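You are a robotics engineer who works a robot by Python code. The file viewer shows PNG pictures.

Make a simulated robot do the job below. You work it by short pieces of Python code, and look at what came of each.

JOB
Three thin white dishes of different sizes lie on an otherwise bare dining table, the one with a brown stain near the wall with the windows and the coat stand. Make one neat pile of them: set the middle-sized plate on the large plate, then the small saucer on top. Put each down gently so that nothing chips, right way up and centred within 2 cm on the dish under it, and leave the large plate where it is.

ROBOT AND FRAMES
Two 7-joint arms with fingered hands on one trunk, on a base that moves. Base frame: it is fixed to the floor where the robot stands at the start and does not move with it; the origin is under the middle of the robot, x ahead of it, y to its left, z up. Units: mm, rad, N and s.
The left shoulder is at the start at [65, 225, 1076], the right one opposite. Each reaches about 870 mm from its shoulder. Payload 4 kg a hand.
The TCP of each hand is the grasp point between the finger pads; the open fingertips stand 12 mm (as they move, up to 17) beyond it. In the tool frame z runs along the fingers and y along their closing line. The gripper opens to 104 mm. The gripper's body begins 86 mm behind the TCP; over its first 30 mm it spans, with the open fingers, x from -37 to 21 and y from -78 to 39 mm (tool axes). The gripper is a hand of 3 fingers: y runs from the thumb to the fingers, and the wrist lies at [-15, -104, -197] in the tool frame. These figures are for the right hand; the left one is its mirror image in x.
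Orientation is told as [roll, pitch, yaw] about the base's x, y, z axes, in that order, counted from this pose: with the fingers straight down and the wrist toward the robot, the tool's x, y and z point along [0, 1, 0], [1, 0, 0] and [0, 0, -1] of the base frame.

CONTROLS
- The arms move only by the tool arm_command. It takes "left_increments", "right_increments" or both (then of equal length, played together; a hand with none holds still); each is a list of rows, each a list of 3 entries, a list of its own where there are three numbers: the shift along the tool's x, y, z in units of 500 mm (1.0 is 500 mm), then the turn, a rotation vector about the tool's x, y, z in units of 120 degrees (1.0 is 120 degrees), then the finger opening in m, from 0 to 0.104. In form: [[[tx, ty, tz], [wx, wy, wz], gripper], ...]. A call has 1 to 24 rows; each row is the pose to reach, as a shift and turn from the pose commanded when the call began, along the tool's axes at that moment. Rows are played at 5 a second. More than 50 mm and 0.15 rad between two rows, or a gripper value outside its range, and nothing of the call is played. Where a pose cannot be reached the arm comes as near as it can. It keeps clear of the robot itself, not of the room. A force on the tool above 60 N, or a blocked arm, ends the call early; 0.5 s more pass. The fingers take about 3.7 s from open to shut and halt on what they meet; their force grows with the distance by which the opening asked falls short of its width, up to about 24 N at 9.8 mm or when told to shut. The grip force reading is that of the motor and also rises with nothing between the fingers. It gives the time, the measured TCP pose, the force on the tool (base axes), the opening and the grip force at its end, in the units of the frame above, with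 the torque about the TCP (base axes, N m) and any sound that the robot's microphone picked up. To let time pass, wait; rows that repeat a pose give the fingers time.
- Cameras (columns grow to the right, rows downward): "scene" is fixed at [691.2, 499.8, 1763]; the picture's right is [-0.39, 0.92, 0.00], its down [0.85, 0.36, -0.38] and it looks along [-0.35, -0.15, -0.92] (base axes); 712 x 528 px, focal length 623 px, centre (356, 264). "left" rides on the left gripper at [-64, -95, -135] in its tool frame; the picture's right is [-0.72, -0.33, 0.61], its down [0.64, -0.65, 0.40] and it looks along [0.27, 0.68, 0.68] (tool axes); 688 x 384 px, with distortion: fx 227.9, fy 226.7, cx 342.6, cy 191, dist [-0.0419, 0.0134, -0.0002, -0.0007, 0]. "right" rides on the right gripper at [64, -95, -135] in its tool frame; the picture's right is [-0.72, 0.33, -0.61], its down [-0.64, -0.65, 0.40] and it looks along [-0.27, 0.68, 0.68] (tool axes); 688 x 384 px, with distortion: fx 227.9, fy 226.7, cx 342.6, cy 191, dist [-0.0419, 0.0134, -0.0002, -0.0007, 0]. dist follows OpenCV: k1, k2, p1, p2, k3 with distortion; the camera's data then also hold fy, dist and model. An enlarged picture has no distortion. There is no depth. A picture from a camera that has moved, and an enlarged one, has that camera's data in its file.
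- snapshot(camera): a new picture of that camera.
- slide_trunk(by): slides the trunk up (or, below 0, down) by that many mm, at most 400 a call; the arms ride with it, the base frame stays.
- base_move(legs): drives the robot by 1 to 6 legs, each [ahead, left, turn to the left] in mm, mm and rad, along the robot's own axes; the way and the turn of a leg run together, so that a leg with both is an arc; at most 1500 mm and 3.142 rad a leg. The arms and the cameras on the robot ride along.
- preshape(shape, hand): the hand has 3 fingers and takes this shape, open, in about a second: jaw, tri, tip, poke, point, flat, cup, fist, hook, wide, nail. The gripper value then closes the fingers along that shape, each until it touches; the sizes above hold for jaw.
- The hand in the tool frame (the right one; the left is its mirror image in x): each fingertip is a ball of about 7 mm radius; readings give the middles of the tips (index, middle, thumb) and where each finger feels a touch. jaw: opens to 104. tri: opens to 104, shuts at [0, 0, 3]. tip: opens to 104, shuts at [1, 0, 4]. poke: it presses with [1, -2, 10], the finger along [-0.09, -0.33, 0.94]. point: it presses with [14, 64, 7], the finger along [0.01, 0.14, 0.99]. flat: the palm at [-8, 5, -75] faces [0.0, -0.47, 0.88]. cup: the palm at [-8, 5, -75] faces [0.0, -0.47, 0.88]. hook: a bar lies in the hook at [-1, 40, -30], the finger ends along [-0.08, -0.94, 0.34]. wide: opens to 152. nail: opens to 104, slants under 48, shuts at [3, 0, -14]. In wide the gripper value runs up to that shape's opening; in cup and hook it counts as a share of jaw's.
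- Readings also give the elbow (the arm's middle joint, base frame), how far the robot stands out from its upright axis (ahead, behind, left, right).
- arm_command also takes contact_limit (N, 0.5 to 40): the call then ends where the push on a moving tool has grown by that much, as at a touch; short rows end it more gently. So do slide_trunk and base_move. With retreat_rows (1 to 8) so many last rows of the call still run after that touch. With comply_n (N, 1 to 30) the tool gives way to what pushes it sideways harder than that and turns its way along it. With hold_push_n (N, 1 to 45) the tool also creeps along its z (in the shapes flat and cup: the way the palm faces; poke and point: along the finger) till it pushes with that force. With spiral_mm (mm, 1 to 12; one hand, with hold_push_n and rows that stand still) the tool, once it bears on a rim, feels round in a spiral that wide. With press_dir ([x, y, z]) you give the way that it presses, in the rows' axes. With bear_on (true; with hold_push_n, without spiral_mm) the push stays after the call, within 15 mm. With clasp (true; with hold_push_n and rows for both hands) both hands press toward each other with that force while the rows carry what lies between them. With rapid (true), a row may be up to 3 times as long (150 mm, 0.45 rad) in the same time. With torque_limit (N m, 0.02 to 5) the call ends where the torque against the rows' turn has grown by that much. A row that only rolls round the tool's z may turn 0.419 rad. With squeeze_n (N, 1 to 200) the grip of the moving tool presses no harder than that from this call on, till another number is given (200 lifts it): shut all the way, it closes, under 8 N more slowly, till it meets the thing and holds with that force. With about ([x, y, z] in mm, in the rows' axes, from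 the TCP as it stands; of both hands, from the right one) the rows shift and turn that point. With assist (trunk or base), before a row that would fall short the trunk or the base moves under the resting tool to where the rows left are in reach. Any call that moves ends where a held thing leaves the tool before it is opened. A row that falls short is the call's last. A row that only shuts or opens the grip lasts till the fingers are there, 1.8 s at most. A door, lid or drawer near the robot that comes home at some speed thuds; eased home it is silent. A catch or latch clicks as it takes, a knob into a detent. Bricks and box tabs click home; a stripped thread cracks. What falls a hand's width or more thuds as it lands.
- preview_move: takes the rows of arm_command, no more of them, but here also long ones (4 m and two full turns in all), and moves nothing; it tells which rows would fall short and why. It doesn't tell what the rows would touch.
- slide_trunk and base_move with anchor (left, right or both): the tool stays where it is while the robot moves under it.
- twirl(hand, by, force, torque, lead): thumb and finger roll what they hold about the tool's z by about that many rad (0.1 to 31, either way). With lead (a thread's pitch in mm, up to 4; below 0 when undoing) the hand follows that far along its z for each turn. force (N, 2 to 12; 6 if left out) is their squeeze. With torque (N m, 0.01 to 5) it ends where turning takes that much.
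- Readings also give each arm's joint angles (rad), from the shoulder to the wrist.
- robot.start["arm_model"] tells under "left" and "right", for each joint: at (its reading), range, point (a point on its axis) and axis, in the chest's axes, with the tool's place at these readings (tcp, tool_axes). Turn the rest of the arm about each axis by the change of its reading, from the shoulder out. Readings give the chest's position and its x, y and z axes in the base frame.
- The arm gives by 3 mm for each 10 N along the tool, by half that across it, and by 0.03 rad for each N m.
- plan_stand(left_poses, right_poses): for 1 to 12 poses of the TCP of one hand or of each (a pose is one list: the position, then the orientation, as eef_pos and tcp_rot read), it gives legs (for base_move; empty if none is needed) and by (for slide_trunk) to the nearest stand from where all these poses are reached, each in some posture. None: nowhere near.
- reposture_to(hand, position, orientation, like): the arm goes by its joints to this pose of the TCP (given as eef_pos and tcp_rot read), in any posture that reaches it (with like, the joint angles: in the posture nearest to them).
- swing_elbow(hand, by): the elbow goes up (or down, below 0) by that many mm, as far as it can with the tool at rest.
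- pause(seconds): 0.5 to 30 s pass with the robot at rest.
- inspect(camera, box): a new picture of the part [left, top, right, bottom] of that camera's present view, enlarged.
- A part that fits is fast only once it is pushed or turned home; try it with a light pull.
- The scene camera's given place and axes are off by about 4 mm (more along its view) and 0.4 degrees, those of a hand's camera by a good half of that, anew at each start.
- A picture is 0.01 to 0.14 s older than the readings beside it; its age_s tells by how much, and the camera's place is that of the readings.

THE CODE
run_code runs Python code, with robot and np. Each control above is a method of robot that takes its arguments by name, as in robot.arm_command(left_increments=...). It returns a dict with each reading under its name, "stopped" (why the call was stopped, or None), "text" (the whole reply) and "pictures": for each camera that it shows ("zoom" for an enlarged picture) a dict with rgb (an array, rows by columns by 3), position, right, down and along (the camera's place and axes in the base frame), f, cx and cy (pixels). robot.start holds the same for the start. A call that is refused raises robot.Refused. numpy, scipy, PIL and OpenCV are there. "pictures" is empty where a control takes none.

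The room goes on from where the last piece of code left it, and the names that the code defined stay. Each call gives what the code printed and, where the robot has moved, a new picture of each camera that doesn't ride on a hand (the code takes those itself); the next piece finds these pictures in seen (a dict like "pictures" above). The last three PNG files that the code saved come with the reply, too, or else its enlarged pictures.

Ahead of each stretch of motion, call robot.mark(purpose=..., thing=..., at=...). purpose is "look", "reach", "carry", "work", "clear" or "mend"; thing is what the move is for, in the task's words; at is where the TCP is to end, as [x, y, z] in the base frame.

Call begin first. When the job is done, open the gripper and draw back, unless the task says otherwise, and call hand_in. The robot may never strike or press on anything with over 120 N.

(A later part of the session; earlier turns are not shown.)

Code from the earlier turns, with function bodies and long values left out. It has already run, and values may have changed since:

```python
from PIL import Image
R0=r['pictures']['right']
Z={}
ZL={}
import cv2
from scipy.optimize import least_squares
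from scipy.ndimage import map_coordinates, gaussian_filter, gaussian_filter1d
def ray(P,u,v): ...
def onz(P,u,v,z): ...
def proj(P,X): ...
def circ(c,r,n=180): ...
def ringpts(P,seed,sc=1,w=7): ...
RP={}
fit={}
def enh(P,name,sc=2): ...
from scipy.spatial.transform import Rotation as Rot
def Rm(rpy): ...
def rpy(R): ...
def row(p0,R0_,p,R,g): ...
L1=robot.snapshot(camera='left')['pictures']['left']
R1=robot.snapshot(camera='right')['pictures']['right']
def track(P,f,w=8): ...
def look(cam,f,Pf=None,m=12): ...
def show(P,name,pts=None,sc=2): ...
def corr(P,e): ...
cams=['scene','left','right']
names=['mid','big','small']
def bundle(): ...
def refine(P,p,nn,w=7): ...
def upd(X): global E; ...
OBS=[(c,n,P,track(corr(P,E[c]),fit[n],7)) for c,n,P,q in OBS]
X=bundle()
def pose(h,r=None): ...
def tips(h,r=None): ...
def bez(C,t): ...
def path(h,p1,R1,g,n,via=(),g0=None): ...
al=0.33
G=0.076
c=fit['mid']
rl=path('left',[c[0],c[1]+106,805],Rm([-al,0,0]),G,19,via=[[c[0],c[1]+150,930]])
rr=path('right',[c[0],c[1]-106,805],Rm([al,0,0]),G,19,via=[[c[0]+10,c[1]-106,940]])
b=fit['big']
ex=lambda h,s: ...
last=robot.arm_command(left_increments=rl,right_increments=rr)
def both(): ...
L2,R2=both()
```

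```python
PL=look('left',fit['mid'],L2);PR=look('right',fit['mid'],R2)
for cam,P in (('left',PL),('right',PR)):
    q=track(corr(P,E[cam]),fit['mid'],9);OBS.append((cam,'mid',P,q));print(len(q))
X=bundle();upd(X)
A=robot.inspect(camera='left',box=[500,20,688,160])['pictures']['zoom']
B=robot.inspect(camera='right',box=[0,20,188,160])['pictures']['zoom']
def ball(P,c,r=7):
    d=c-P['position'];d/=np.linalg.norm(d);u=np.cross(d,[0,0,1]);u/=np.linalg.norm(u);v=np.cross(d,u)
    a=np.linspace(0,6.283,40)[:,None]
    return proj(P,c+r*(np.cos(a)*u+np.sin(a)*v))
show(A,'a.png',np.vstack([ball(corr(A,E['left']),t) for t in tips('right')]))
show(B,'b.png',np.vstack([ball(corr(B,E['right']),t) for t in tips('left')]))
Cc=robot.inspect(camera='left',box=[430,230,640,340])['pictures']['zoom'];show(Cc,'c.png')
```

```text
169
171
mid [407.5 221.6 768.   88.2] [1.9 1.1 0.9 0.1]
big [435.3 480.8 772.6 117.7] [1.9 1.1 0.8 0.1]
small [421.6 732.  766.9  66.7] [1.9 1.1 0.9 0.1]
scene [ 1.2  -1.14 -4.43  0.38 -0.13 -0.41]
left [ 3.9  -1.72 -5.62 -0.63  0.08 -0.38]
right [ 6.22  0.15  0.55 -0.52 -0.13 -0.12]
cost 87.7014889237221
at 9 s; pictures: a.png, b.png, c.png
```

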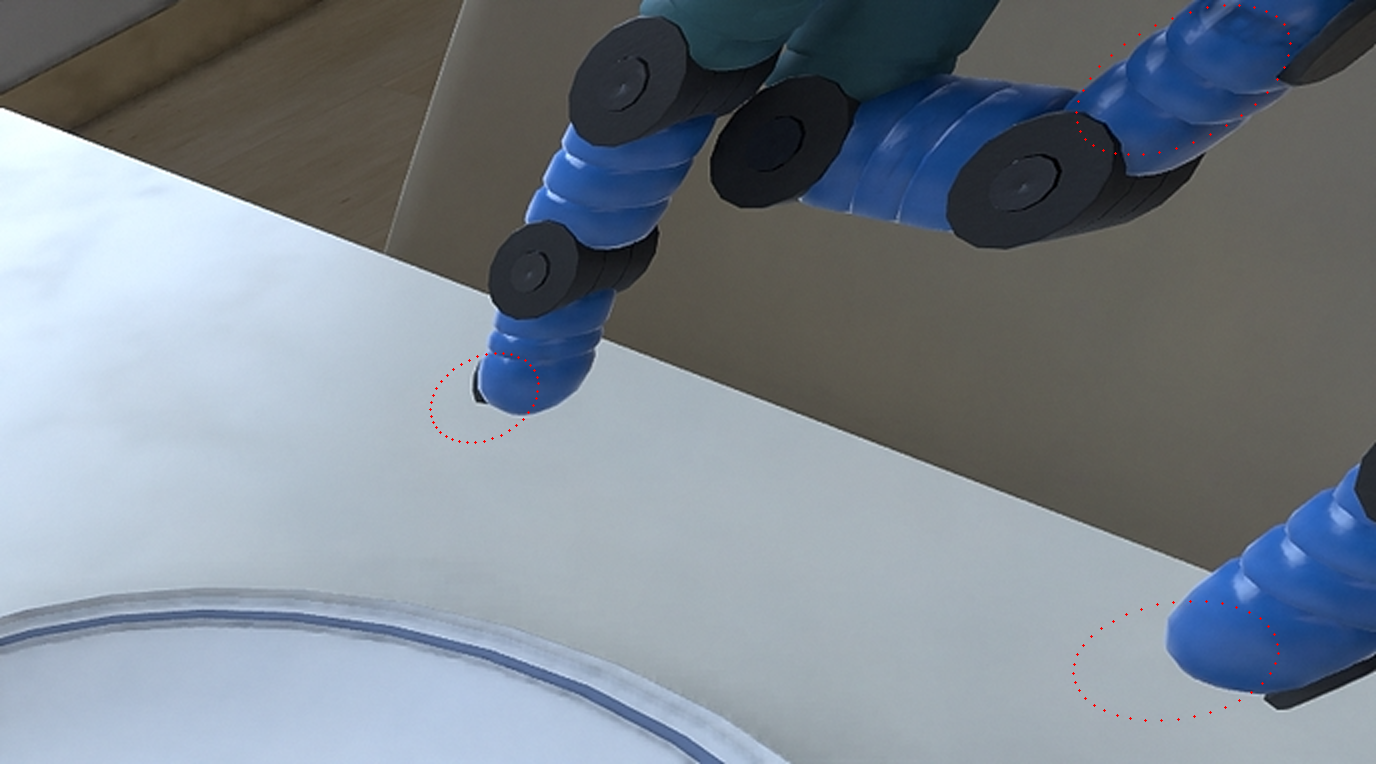

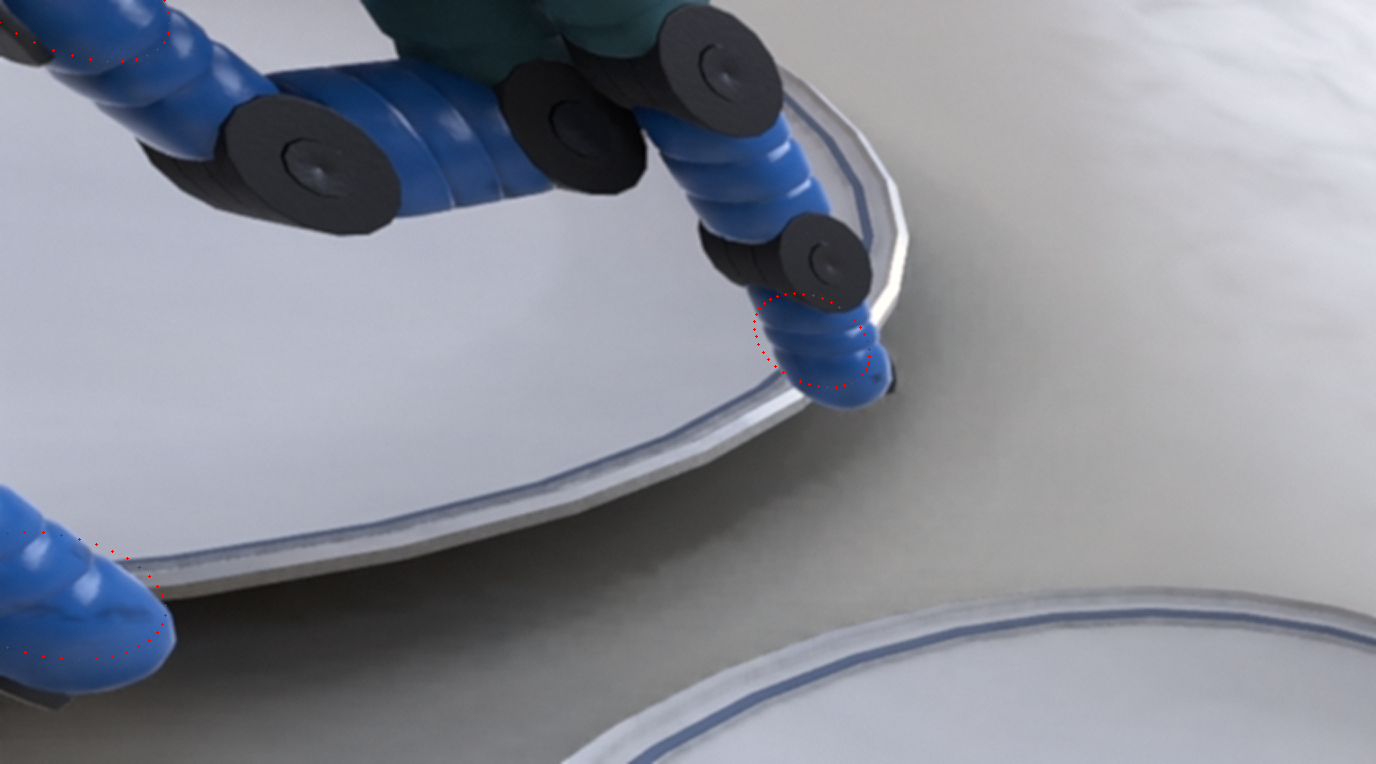

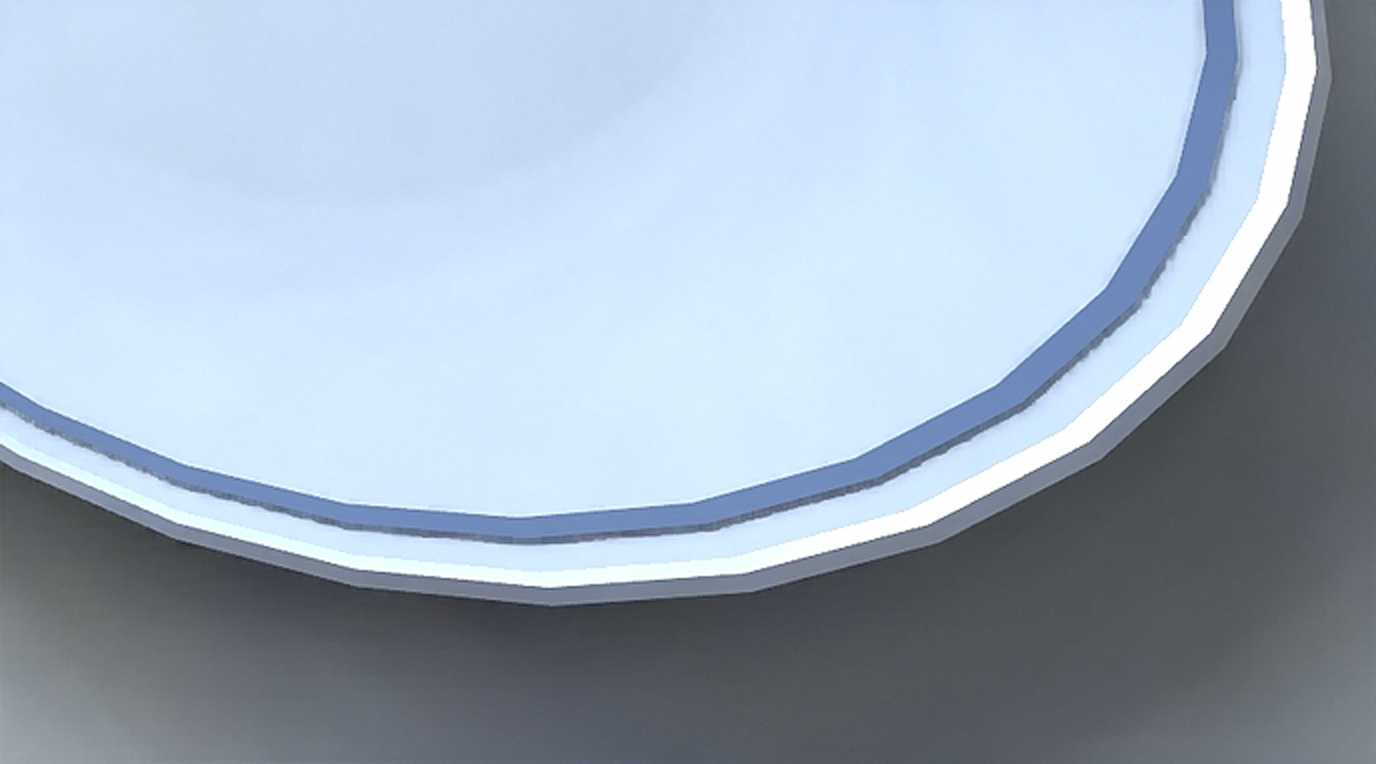

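```python
OL=robot.inspect(camera='left',box=[300,160,380,220])['pictures']['zoom']
OR=robot.inspect(camera='right',box=[310,160,390,220])['pictures']['zoom']
show(OL,'a.png',np.vstack([ball(OL,t) for t in tips('left')]))
show(OR,'b.png',np.vstack([ball(OR,t) for t in tips('right')]))
SS=robot.inspect(camera='scene',box=[160,210,360,360])['pictures']['zoom']
show(SS,'c.png',np.vstack([ball(SS,t) for t in [*tips('right'),*tips('left')]]))
def fit1(obs,p0):
    def res(p):
        o=[]
        for P,q in obs:
            X=onz(P,q[:,0],q[:,1],p[2]);o.append(np.hypot(X[:,0]-p[0],X[:,1]-p[1])-p[3])
        return np.concatenate(o)
    f=least_squares(res,p0,loss='soft_l1',f_scale=.3);return f.x,np.abs(f.fun).mean()
def fitr(P,q,p0,r):
    def res(p):
        X=onz(P,q[:,0],q[:,1],p[2]);return np.hypot(X[:,0]-p[0],X[:,1]-p[1])-r
    f=least_squares(res,p0[:3],loss='soft_l1',f_scale=.3);return f.x,np.abs(f.fun).mean()
print(fit1([o[2:] for o in OBS[-2:]],fit['mid']))
RAD=dict(mid=87.7,big=117.4,small=66.6)
for cam,n,P,q in OBS:
    x,e=fitr(P,q,fit[n],RAD[n]);print(cam,n,x.round(1),round(e,2))
```

```text
(array([407.50721694, 227.27467495, 769.10153685,  87.50402461]), np.float64(0.916361089611749))
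scene mid [412.6 225.1 763.9] 0.1
left mid [412.6 227.4 768.3] 0.1
scene big [441.7 483.4 768.3] 0.12
left big [442.4 485.3 772.8] 0.14
scene small [430.1 734.3 762.7] 0.08
left small [431.5 735.7 767.5] 0.12
left small [427.3 735.9 767.4] 0.22
left big [438.5 485.4 772.6] 0.15
right big [435.4 486.2 773.3] 0.11
left mid [410.2 226.9 767.9] 0.1
right mid [405.7 227.2 769.2] 0.09
at 9 s; pictures: a.png, b.png, c.png
```

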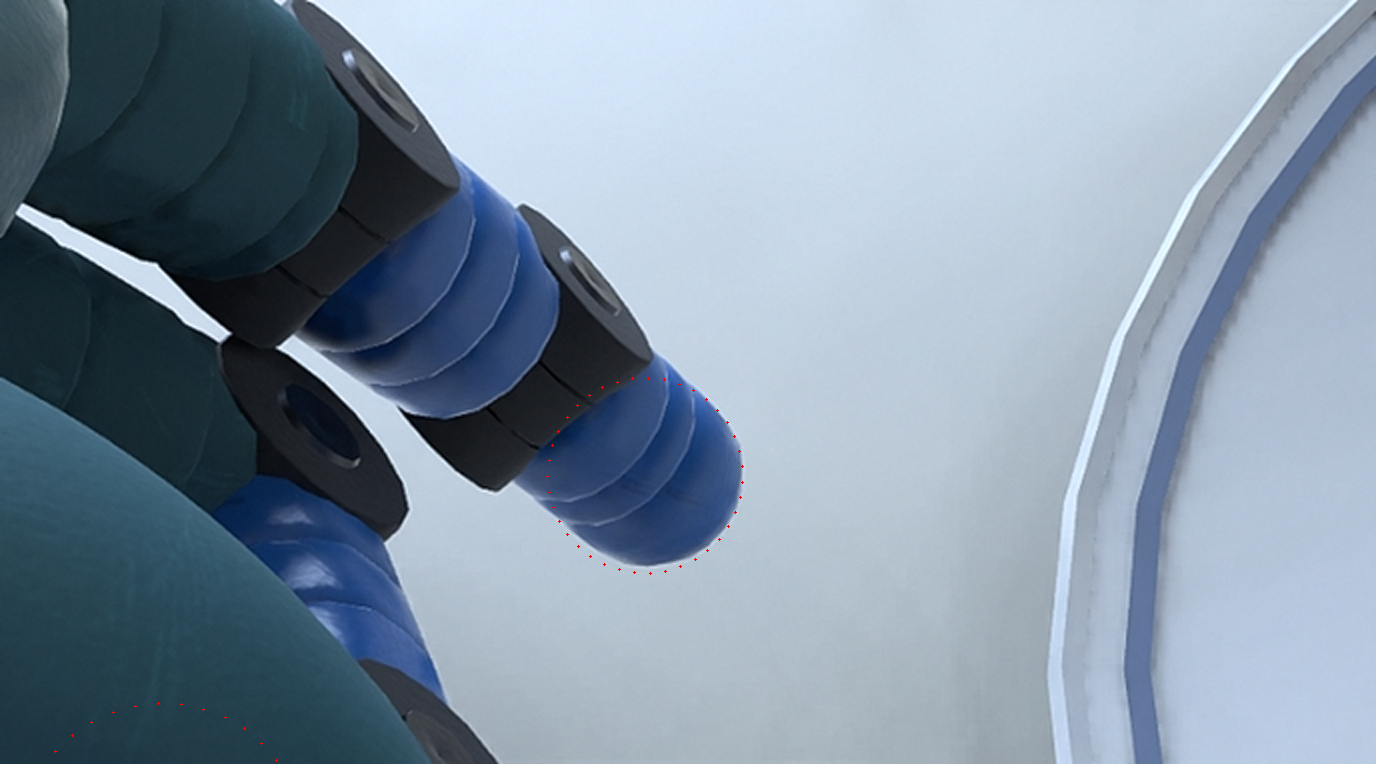

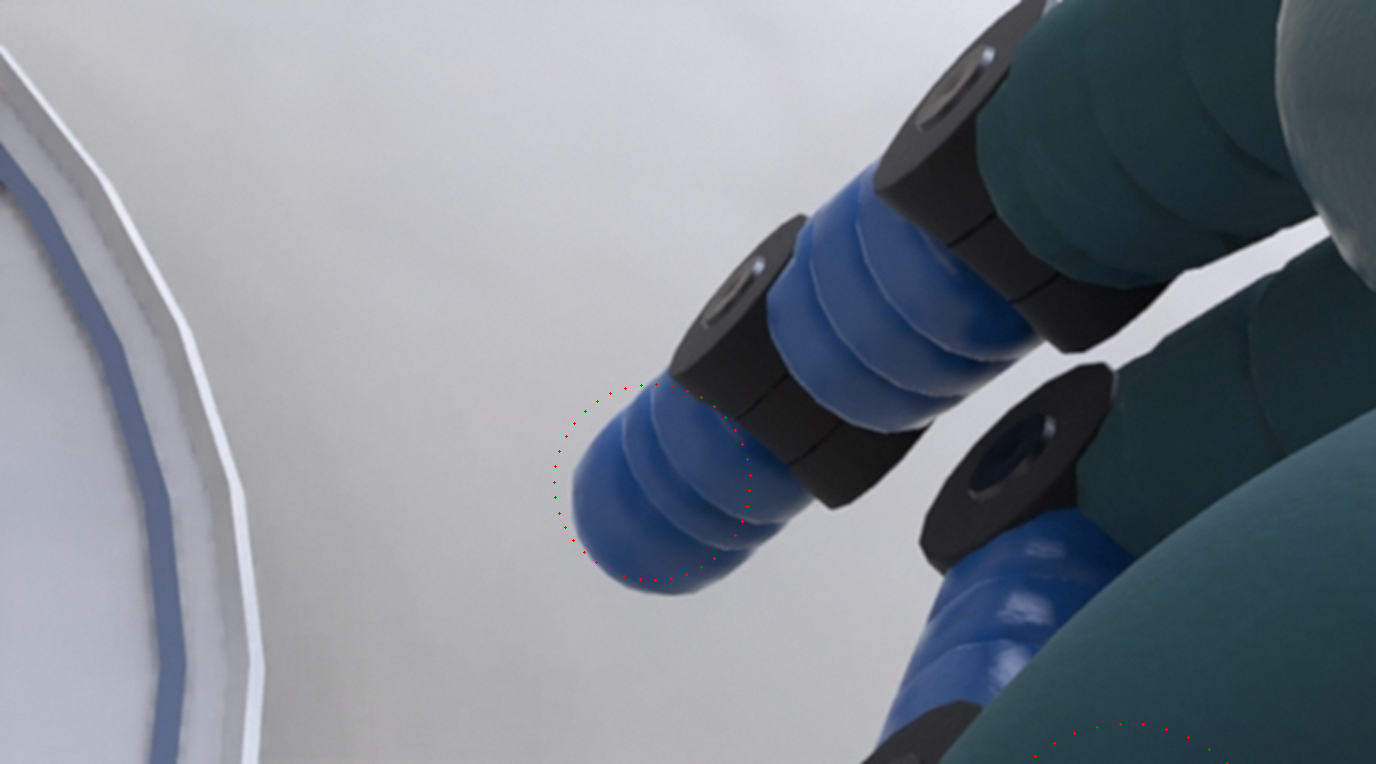

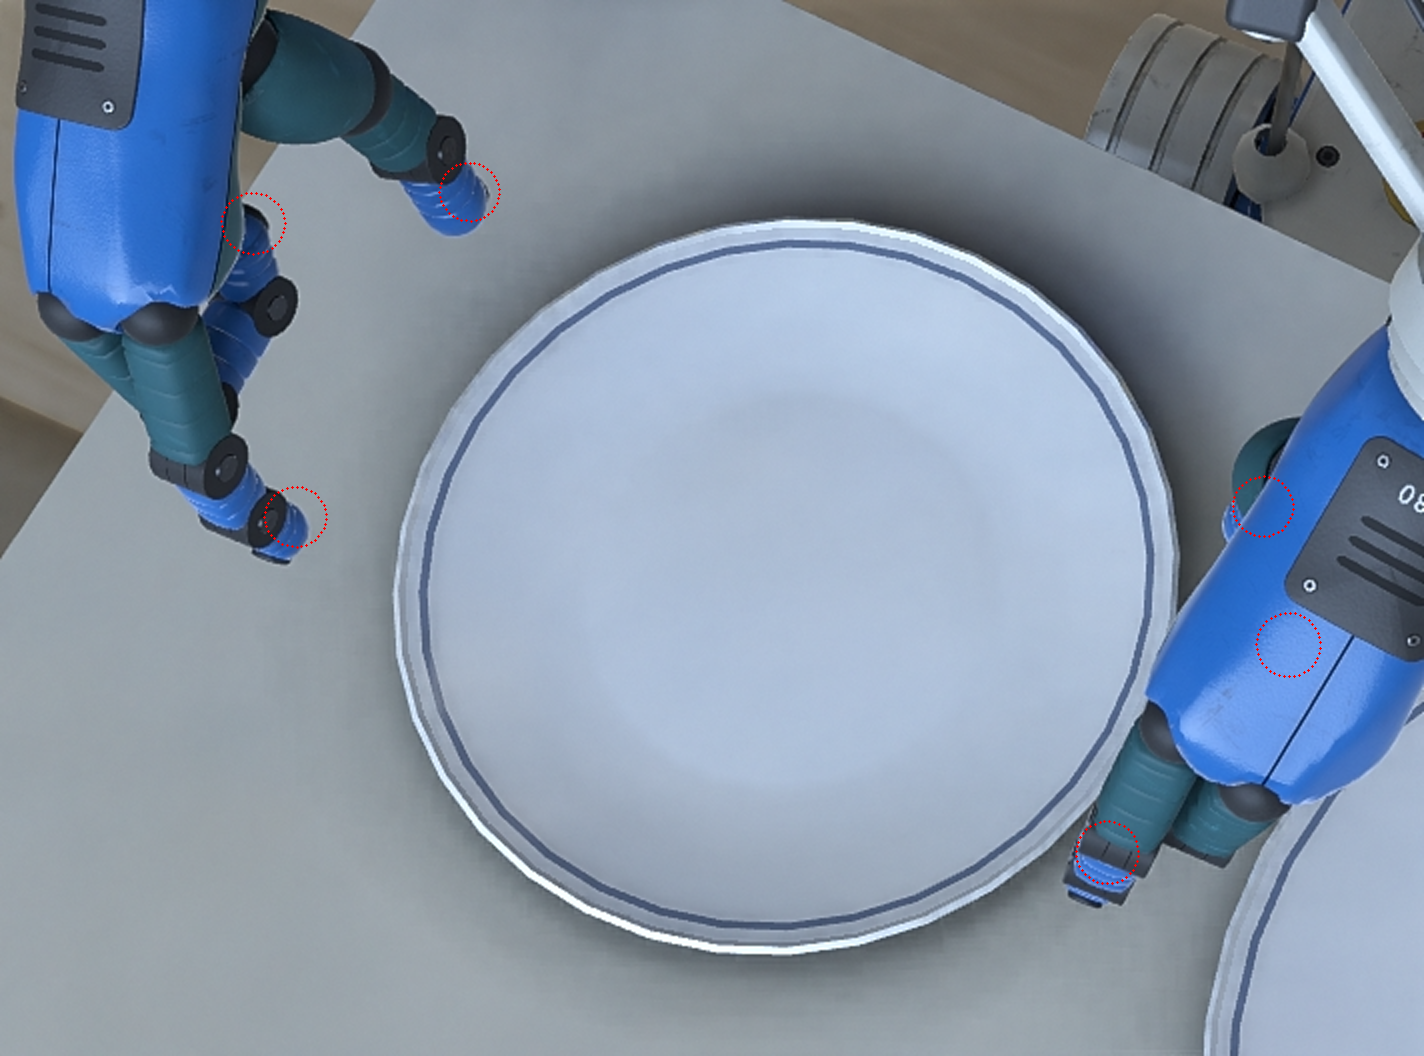

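```python
cL=np.array([410.2,226.9,767.9])
def prof(P,uv,c,zs):
    return [round(float(np.hypot(*(onz(P,uv[0]/2-.25,uv[1]/2-.25,z)[:2]-c[:2]))),1) for z in zs]
zs=[764,765,766,767,768,769,770,771]
print('z   ',zs)
for nm,uv in (('near ring in',(520,517)),('near ring out',(528,538)),('near top end',(545,572)),('near bevel end',(550,588)),('near edge end',(553,605))): print(nm,prof(Cc,uv,cL,zs))
for nm,uv in (('far ring in',(1163,650)),('far ring out',(1127,650)),('far top end',(1078,660)),('far bevel',(1061,660)),('far sil',(1048,660))): print(nm,prof(OL,uv,cL,zs))
for nm,uv in (('A ring',(230,615)),('A sil',(230,588))): print(nm,prof(A,uv,cL,zs))
def tri(obs):
    M=np.zeros((3,3));b=np.zeros(3)
    for P,u,v in obs:
        d=ray(P,u,v);Q=np.eye(3)-np.outer(d,d);M+=Q;b+=Q@P['position']
    x=np.linalg.solve(M,b)
    return x,[round(float(np.linalg.norm(np.cross(x-P['position'],ray(P,u,v)))),1) for P,u,v in obs]
T1=robot.inspect(camera='left',box=[340,0,688,150])['pictures']['zoom'];show(T1,'a.png')
T2=robot.inspect(camera='right',box=[330,280,430,384])['pictures']['zoom'];show(T2,'b.png')
T3=robot.inspect(camera='right',box=[390,80,470,140])['pictures']['zoom'];show(T3,'c.png')
```

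```text
z    [764, 765, 766, 767, 768, 769, 770, 771]
near ring in [86.3, 86.5, 86.7, 86.9, 87.1, 87.2, 87.4, 87.6]
near ring out [88.2, 88.4, 88.6, 88.8, 89.0, 89.1, 89.3, 89.5]
near top end [91.3, 91.5, 91.7, 91.8, 92.0, 92.1, 92.3, 92.5]
near bevel end [92.8, 92.9, 93.1, 93.2, 93.4, 93.5, 93.7, 93.9]
near edge end [94.3, 94.4, 94.5, 94.7, 94.8, 95.0, 95.1, 95.3]
far ring in [86.5, 86.3, 86.0, 85.8, 85.5, 85.3, 85.1, 84.9]
far ring out [89.5, 89.2, 88.9, 88.7, 88.4, 88.2, 87.9, 87.7]
far top end [93.5, 93.2, 92.9, 92.6, 92.4, 92.1, 91.8, 91.6]
far bevel [94.9, 94.6, 94.3, 94.0, 93.7, 93.5, 93.2, 92.9]
far sil [96.0, 95.7, 95.4, 95.1, 94.8, 94.5, 94.3, 94.0]
A ring [92.0, 90.9, 89.7, 88.5, 87.4, 86.2, 85.1, 83.9]
A sil [100.2, 99.0, 97.8, 96.6, 95.4, 94.2, 93.0, 91.8]
at 9 s; pictures: a.png, b.png, c.png
```

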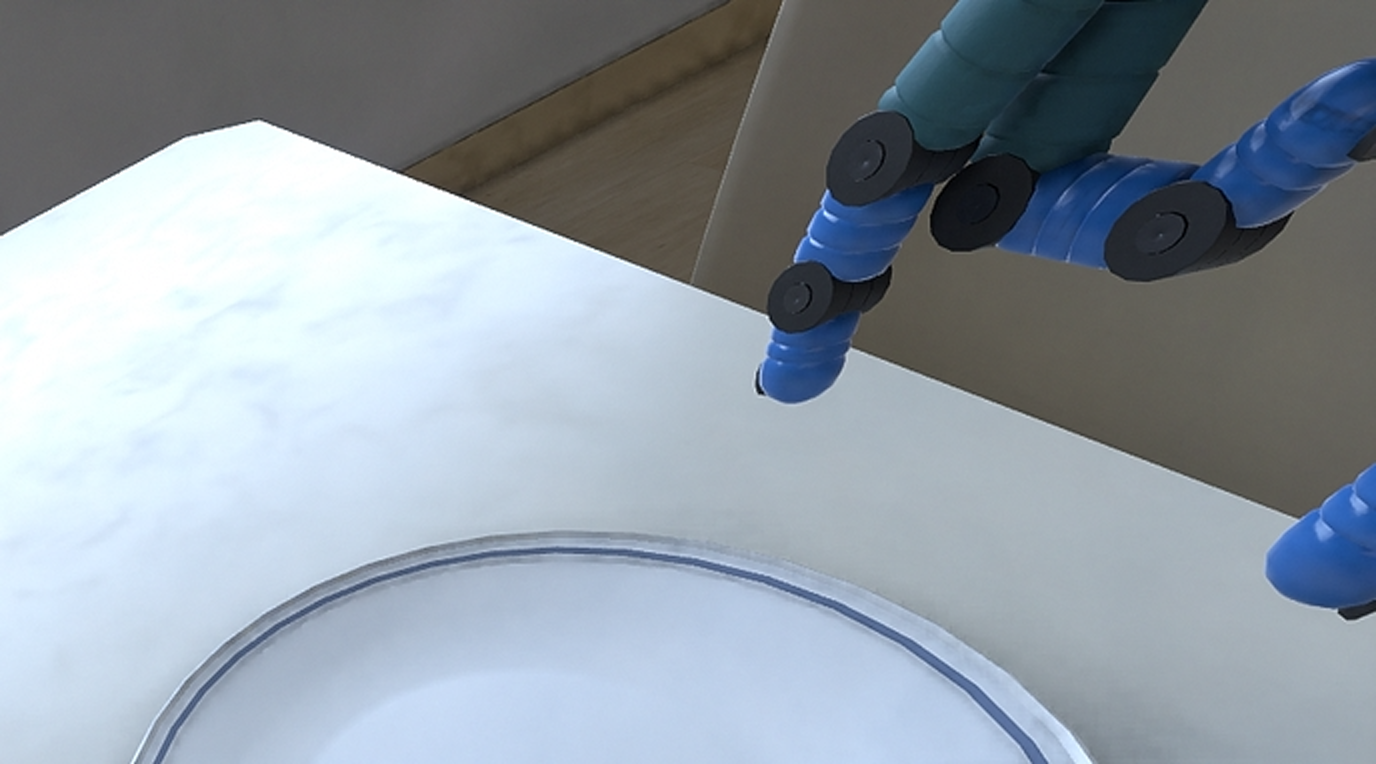

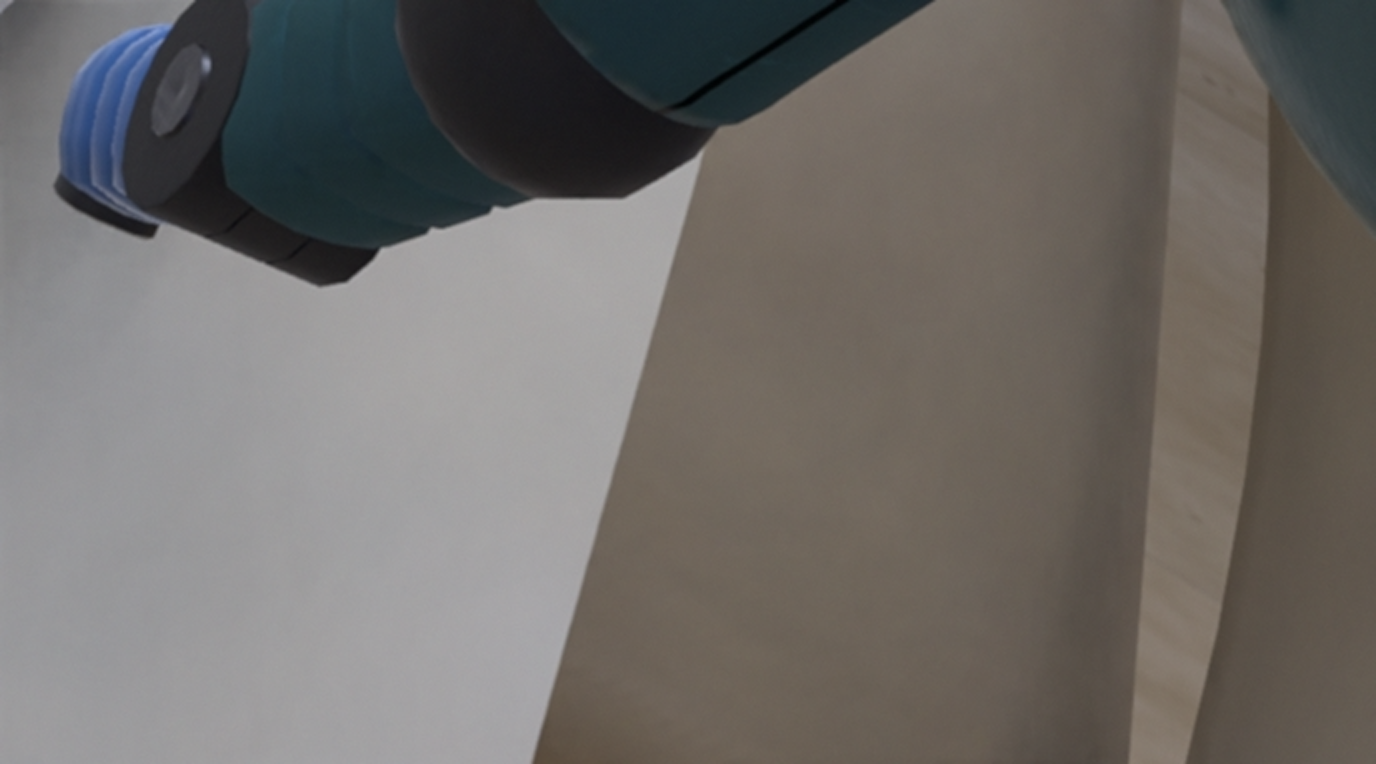

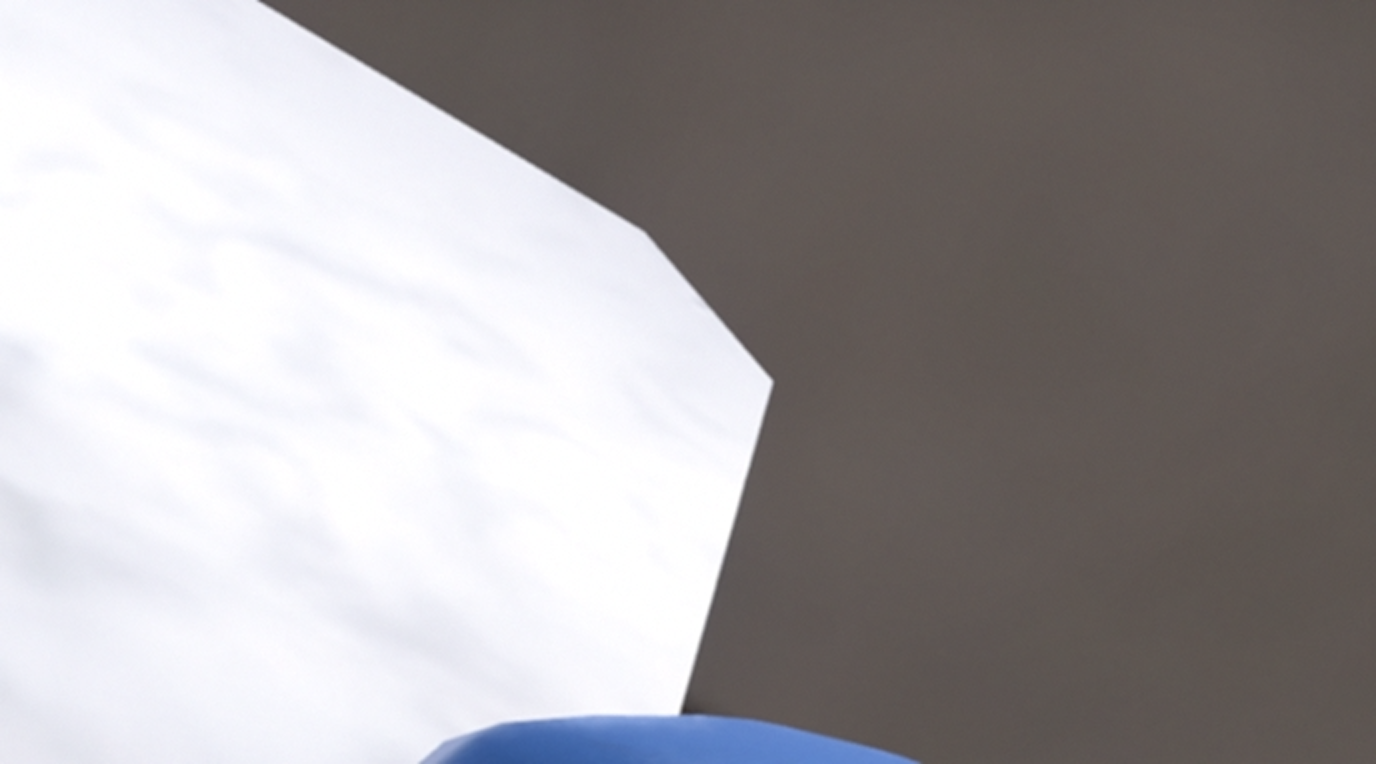

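```python
for z in (746,748,750,752,754):
    a=onz(T1,np.array([690,1325])/2-.25,np.array([285,529])/2-.25,z)
    a=onz(T1,np.array([690,1298])/2-.25,np.array([285,518])/2-.25,z)
    b=onz(T2,np.array([703,532])/2-.25,np.array([152,762])/2-.25,z+1.3)
    ya=np.interp(430,a[::-1,0],a[::-1,1]);yb=np.polyval(np.polyfit(b[:,0],b[:,1],1),426)
    print(z,a[:,:2].round(1).tolist(),b[:,:2].round(1).tolist(),round(ya,1),round(yb,1))
print(tri([(L1,885/2,250/2),(R1,125/2,326/2)]))
print(tri([(ZL['big'],312/2,303/2),(OBS[7][2],150/2,605/2)]))
print(tri([(T1,130-.25,60-.25),(R0,677/2,355/2)]),tri([(T3,774/2,381/2),(R0,677/2,355/2)]))
# wells from near views
for P,n,c0,nm in ((PL,'mid',cL,'a.png'),(OBS[7][2],'big',np.array([438.5,485.4,772.6]),'b.png'),(OBS[6][2],'small',np.array([427.3,735.9,767.4]),'c.png')):
    g=gaussian_filter(P['rgb'].astype(float).mean(2),1.)
    best=[]
    r0=dict(mid=51.5,big=67.6,small=38.4)[n]
    for z in np.arange(752,766,.25):
        for r in np.arange(r0-3,r0+3,.25):
            def sm(rr):
                p=proj(P,circ([c0[0],c0[1],z],rr,360));return map_coordinates(g,[p[:,1],p[:,0]],order=1)
            d=(sm(r+.7)-sm(r-.7))-(sm(r+2.1)-sm(r-2.1))/3
            best.append((np.abs(gaussian_filter1d(d,8,mode='wrap')).mean(),z,r))
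    print(n,max(best))
```

```text
746 [[570.8, 27.6], [396.4, 41.3]] [[408.4, 44.7], [340.0, 49.4]] 38.7 43.4
748 [[568.3, 30.3], [395.6, 43.9]] [[407.5, 45.5], [339.8, 50.2]] 41.2 44.3
750 [[565.9, 33.1], [394.8, 46.6]] [[406.6, 46.4], [339.6, 51.1]] 43.8 45.1
752 [[563.5, 35.9], [394.1, 49.2]] [[405.7, 47.3], [339.3, 51.9]] 46.4 45.9
754 [[561.0, 38.6], [393.3, 51.8]] [[404.8, 48.2], [339.1, 52.8]] 48.9 46.7
(array([542.93050855, 629.59169871, 763.99115155]), [0.2, 0.2])
(array([571.90121864, 625.36202222, 736.00165827]), [1.0, 1.0])
(array([898.88086365,  10.50130543, 752.50108695]), [1.2, 1.2]) (array([899.39645001,  11.48078461, 752.95312676]), [0.0, 0.0])
mid (np.float64(0.7317851154713932), np.float64(760.0), np.float64(50.25))
big (np.float64(0.6248743676254993), np.float64(761.5), np.float64(66.6))
small (np.float64(0.8149176774356972), np.float64(761.0), np.float64(38.4))
at 9 s; pictures: none, as the robot has not moved
```

```python
cm=np.array([408.8,227.5,765.3])
def tipmid(h): return tips(h)[[0,2]].mean(0)
def to_tips(h,t,R=None):
    p,R0_=pose(h);R=R0_ if R is None else R
    return np.array(t)-R@(R0_.T@(tipmid(h)-p))
RLh,RRh=Rm([-al,0,0]),Rm([al,0,0])
pl=to_tips('left',cm+[0,95.5,0],RLh);pr=to_tips('right',cm+[0,-95.5,0],RRh)
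print(pl,pr)
robot.mark(purpose='reach',thing='middle-sized plate',at=pr.tolist())
rl=path('left',pl,RLh,G,6,via=[pl+[0,7,10]]);rr=path('right',pr,RRh,G,6,via=[pr+[0,-7,10]])
last=robot.arm_command(left_increments=rl,right_increments=rr)
def rep():
    print('stopped',last['stopped'])
    print('\n'.join(l for l in last['text'].split('\n') if not any(k in l for k in('joint','elbow','trunk','stands','chest','shape','heading'))))
    print('tipsL',tips('left').round(1).tolist());print('tipsR',tips('right').round(1).tolist())
rep()
L3,R3=both()
for n in names: fit[n][3]=RAD[n]
fit['mid'][:3]=[408.8,227.5,767.9];fit['big'][:3]=[438,485.5,772.6];fit['small'][:3]=[427,736,767.4]
def meas(cam,n,f=None,Pf=None,save=None,w=14):
    f=np.array(fit[n] if f is None else f,float)
    P=look(cam,f,Pf)
    for ww in (w,8,6):
        q=track(P,f,ww);x,e=fitr(P,q,f,f[3]);f[:3]=x
    if save: show(P,save,q)
    print(cam,n,x.round(1),round(e,2),len(q));return x,P,q
_=meas('left','mid',Pf=L3);_=meas('right','mid',Pf=R3)
```

```text
[409.35       324.54497184 768.57613523] [409.55       130.91445585 768.46924185]
stopped None
time: 10.8
left_eef_pos: [409.7, 327.0, 767.9]
left_tcp_rot: [-0.332, 0.006, 0.002]
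left_ft_force: [0.1, -1.2, -0.1]
left_torque: [-0.04, 0.0, 0.02]
left_finger_gap: 78.1
left_finger_force: 0.1
left_fingertips: [[-0.1, 44.7, 3.8], [9.4, -2.7, -46.9], [-0.7, -45.8, 3.4]]
right_eef_pos: [409.5, 130.4, 769.9]
right_tcp_rot: [0.331, 0.0, -0.002]
right_ft_force: [-0.1, 0.2, 0.8]
right_torque: [0.01, 0.02, 0.0]
right_finger_gap: 74.8
right_finger_force: 0.0
right_fingertips: [[0.2, 44.4, 3.7], [-8.7, -4.3, -47.5], [-0.2, -45.9, 3.0]]
tipsL [[454.4, 325.8, 764.1], [407.2, 351.2, 809.2], [363.9, 325.1, 765.2]]
tipsR [[453.9, 131.7, 766.5], [405.2, 106.7, 812.0], [363.6, 131.3, 767.0]]
left mid [411.2 227.1 767.1] 0.1 234
right mid [406.1 227.9 770.9] 0.11 227
at 11 s; pictures: scene, l.png, r.png
```

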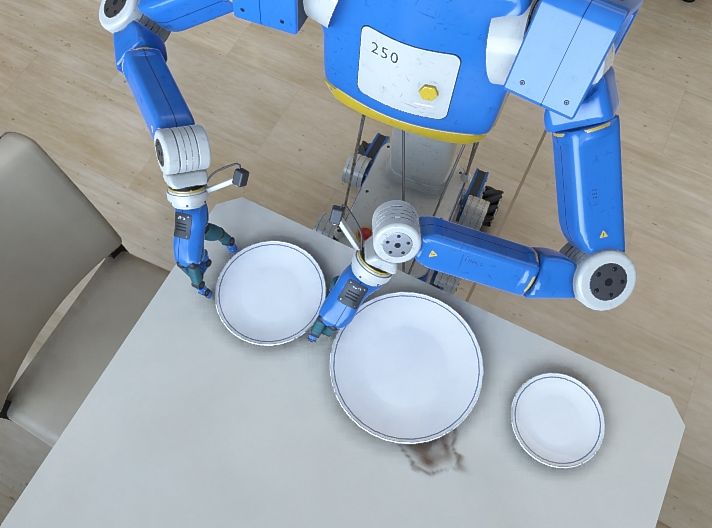

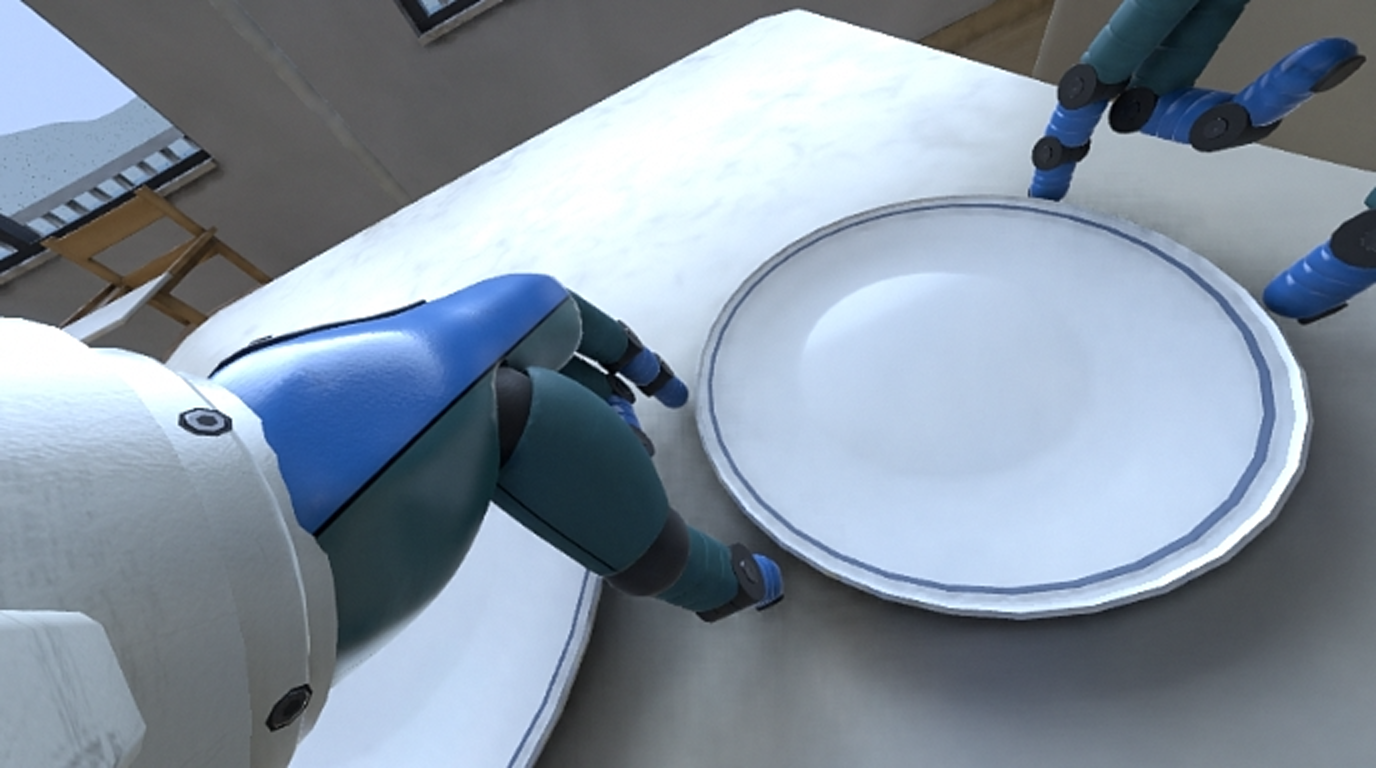

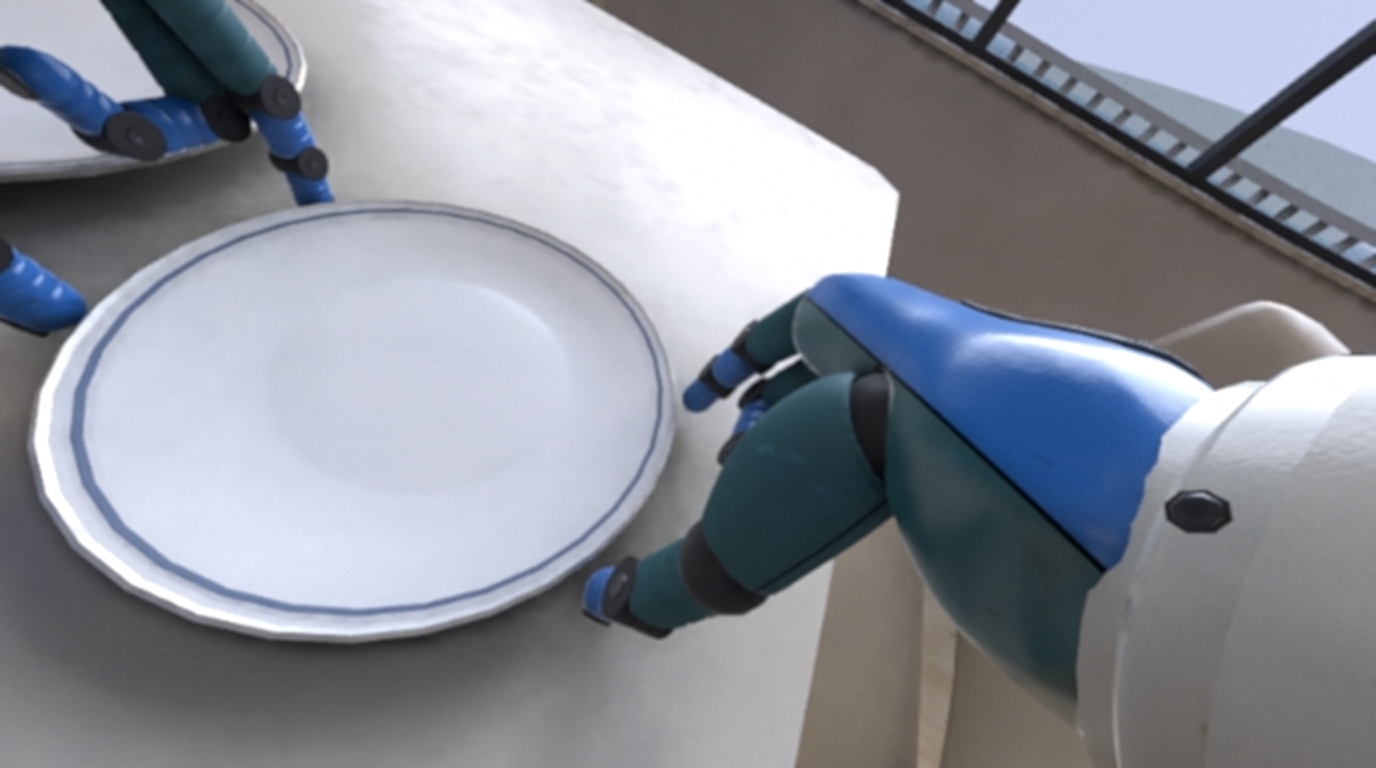

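```python
def shifted(P,d):
    Q=dict(P);Q['position']=P['position']+d;return Q
def tipviews(n,name='a.png',hands=('left','right'),camsl=('left','right'),idx=(0,2)):
    C0=fit[n][:3].copy();sh={};rowsI=[]
    Pf={c:robot.snapshot(camera=c)['pictures'][c] for c in camsl}
    for c in camsl: sh[c]=C0-meas(c,n,Pf=Pf[c])[0]
    V={}
    for c in camsl:
        ims=[]
        for h in hands:
            for i in idx:
                t=tips(h)[i]
                p=proj(Pf[c],t);w=40
                b=[int(max(0,p[0]-w)),int(max(0,p[1]-w)),int(min(688,p[0]+w)),int(min(384,p[1]+w))]
                P=shifted(robot.inspect(camera=c,box=b)['pictures']['zoom'],sh[c]);V[c,h,i]=P
                im=P['rgb'].copy()
                for q in ball(P,t): cv2.circle(im,(int(round(q[0])),int(round(q[1]))),1,(255,0,0),-1)
                ims.append(im[:,154:534])
        rowsI.append(np.hstack(ims))
    Image.fromarray(np.vstack(rowsI)).save(name);return V
V=tipviews('mid')
```

```text
left mid [411.2 227.1 767.1] 0.1 233
right mid [406.1 227.9 770.9] 0.11 222
at 11 s; pictures: a.png
```

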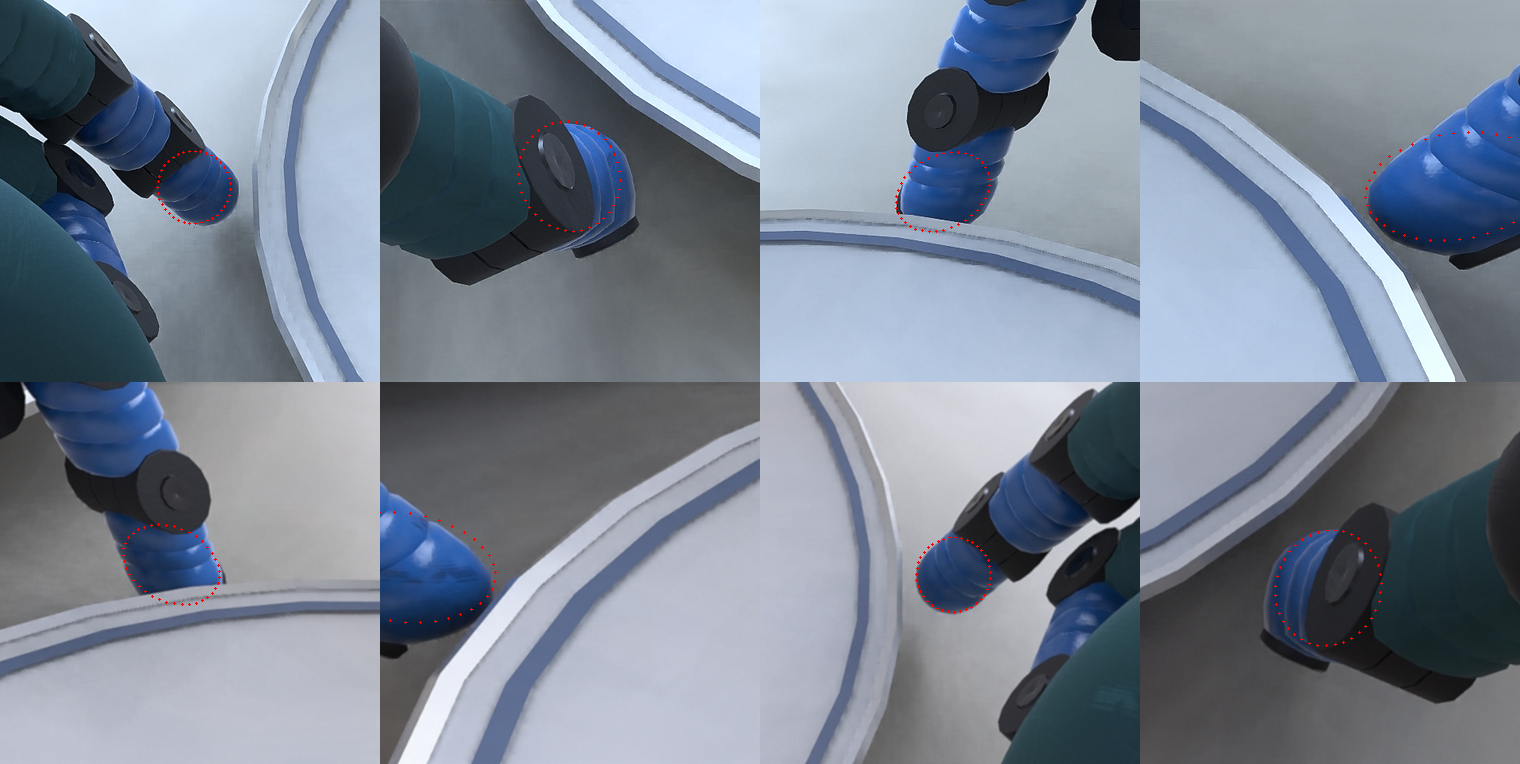

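```python
def rel(h,ds,g):
    p,R=pose(h);return [row(p,R,p+np.array(d,float),R,g) for d in ds]
def about():
    p,R=pose('right');return (R.T@((pose('left')[0]-p)/2)).tolist()
dl=np.array([0,-6.0,0.6]);dr=np.array([0,4.0,-1.2])
robot.mark(purpose='reach',thing='middle-sized plate',at=(pose('right')[0]+dr).tolist())
last=robot.arm_command(left_increments=rel('left',[dl*.6,dl],G),right_increments=rel('right',[dr*.6,dr],G));rep()
z3=[[0,0,0]]*5
last=robot.arm_command(left_increments=rel('left',z3,G),right_increments=rel('right',z3,G),hold_push_n=7,clasp=True,about=about());rep()
V=tipviews('mid')
L3,R3=both()
```

```text
stopped None
time: 11.5
left_eef_pos: [409.8, 321.6, 767.3]
left_tcp_rot: [-0.332, 0.005, 0.002]
left_ft_force: [-0.3, -0.3, 0.6]
left_torque: [-0.02, 0.0, 0.0]
left_finger_gap: 78.1
left_finger_force: 0.0
left_fingertips: [[-0.1, 44.7, 3.8], [9.4, -2.7, -46.9], [-0.7, -45.8, 3.4]]
right_eef_pos: [408.7, 134.7, 766.2]
right_tcp_rot: [0.331, 0.0, -0.002]
right_ft_force: [-0.7, -1.0, 0.1]
right_torque: [-0.02, 0.01, 0.0]
right_finger_gap: 74.8
right_finger_force: 0.0
right_fingertips: [[0.2, 44.4, 3.7], [-8.7, -4.3, -47.5], [-0.2, -45.9, 3.0]]
tipsL [[454.5, 320.4, 763.5], [407.3, 345.8, 808.6], [364.0, 319.7, 764.5]]
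tipsR [[453.1, 136.0, 762.8], [404.4, 111.0, 808.3], [362.8, 135.6, 763.3]]
stopped None
time: 13.0
left_eef_pos: [409.1, 313.1, 767.3]
left_tcp_rot: [-0.33, 0.005, 0.002]
left_ft_force: [0.5, 5.4, 0.1]
left_mean force: [-0.29, 2.02, 0.31]
left_torque: [0.02, -0.05, 0.05]
left_finger_gap: 76.4
left_finger_force: 7.7
left_fingertips: [[1.2, 42.2, 5.8], [9.1, -3.0, -51.4], [3.5, -40.8, 2.4]]
left_touch: [[-4.1, 40.1, 3.6], -, [-2.9, -38.0, 4.4]]
right_eef_pos: [410.0, 143.4, 767.3]
right_tcp_rot: [0.326, 0.0, -0.007]
right_ft_force: [0.6, -3.5, 0.4]
right_mean force: [0.04, -1.77, -0.22]
right_torque: [-0.02, 0.03, -0.04]
right_finger_gap: 75.7
right_finger_force: 0.0
right_fingertips: [[-1.3, 46.0, 3.5], [-8.7, -4.3, -47.5], [-0.8, -45.7, 4.1]]
right_touch: [[4.1, 44.8, 4.3], -, [5.6, -44.5, 4.3]]
tipsL [[451.3, 312.4, 761.2], [406.3, 338.4, 813.0], [368.3, 315.6, 764.1]]
tipsR [[456.0, 143.0, 763.6], [405.5, 120.0, 809.5], [364.3, 144.3, 763.2]]
left mid [410.5 227.  767.1] 0.1 217
right mid [406.4 228.4 770. ] 0.1 219
at 13 s; pictures: scene, a.png, l.png, r.png
```

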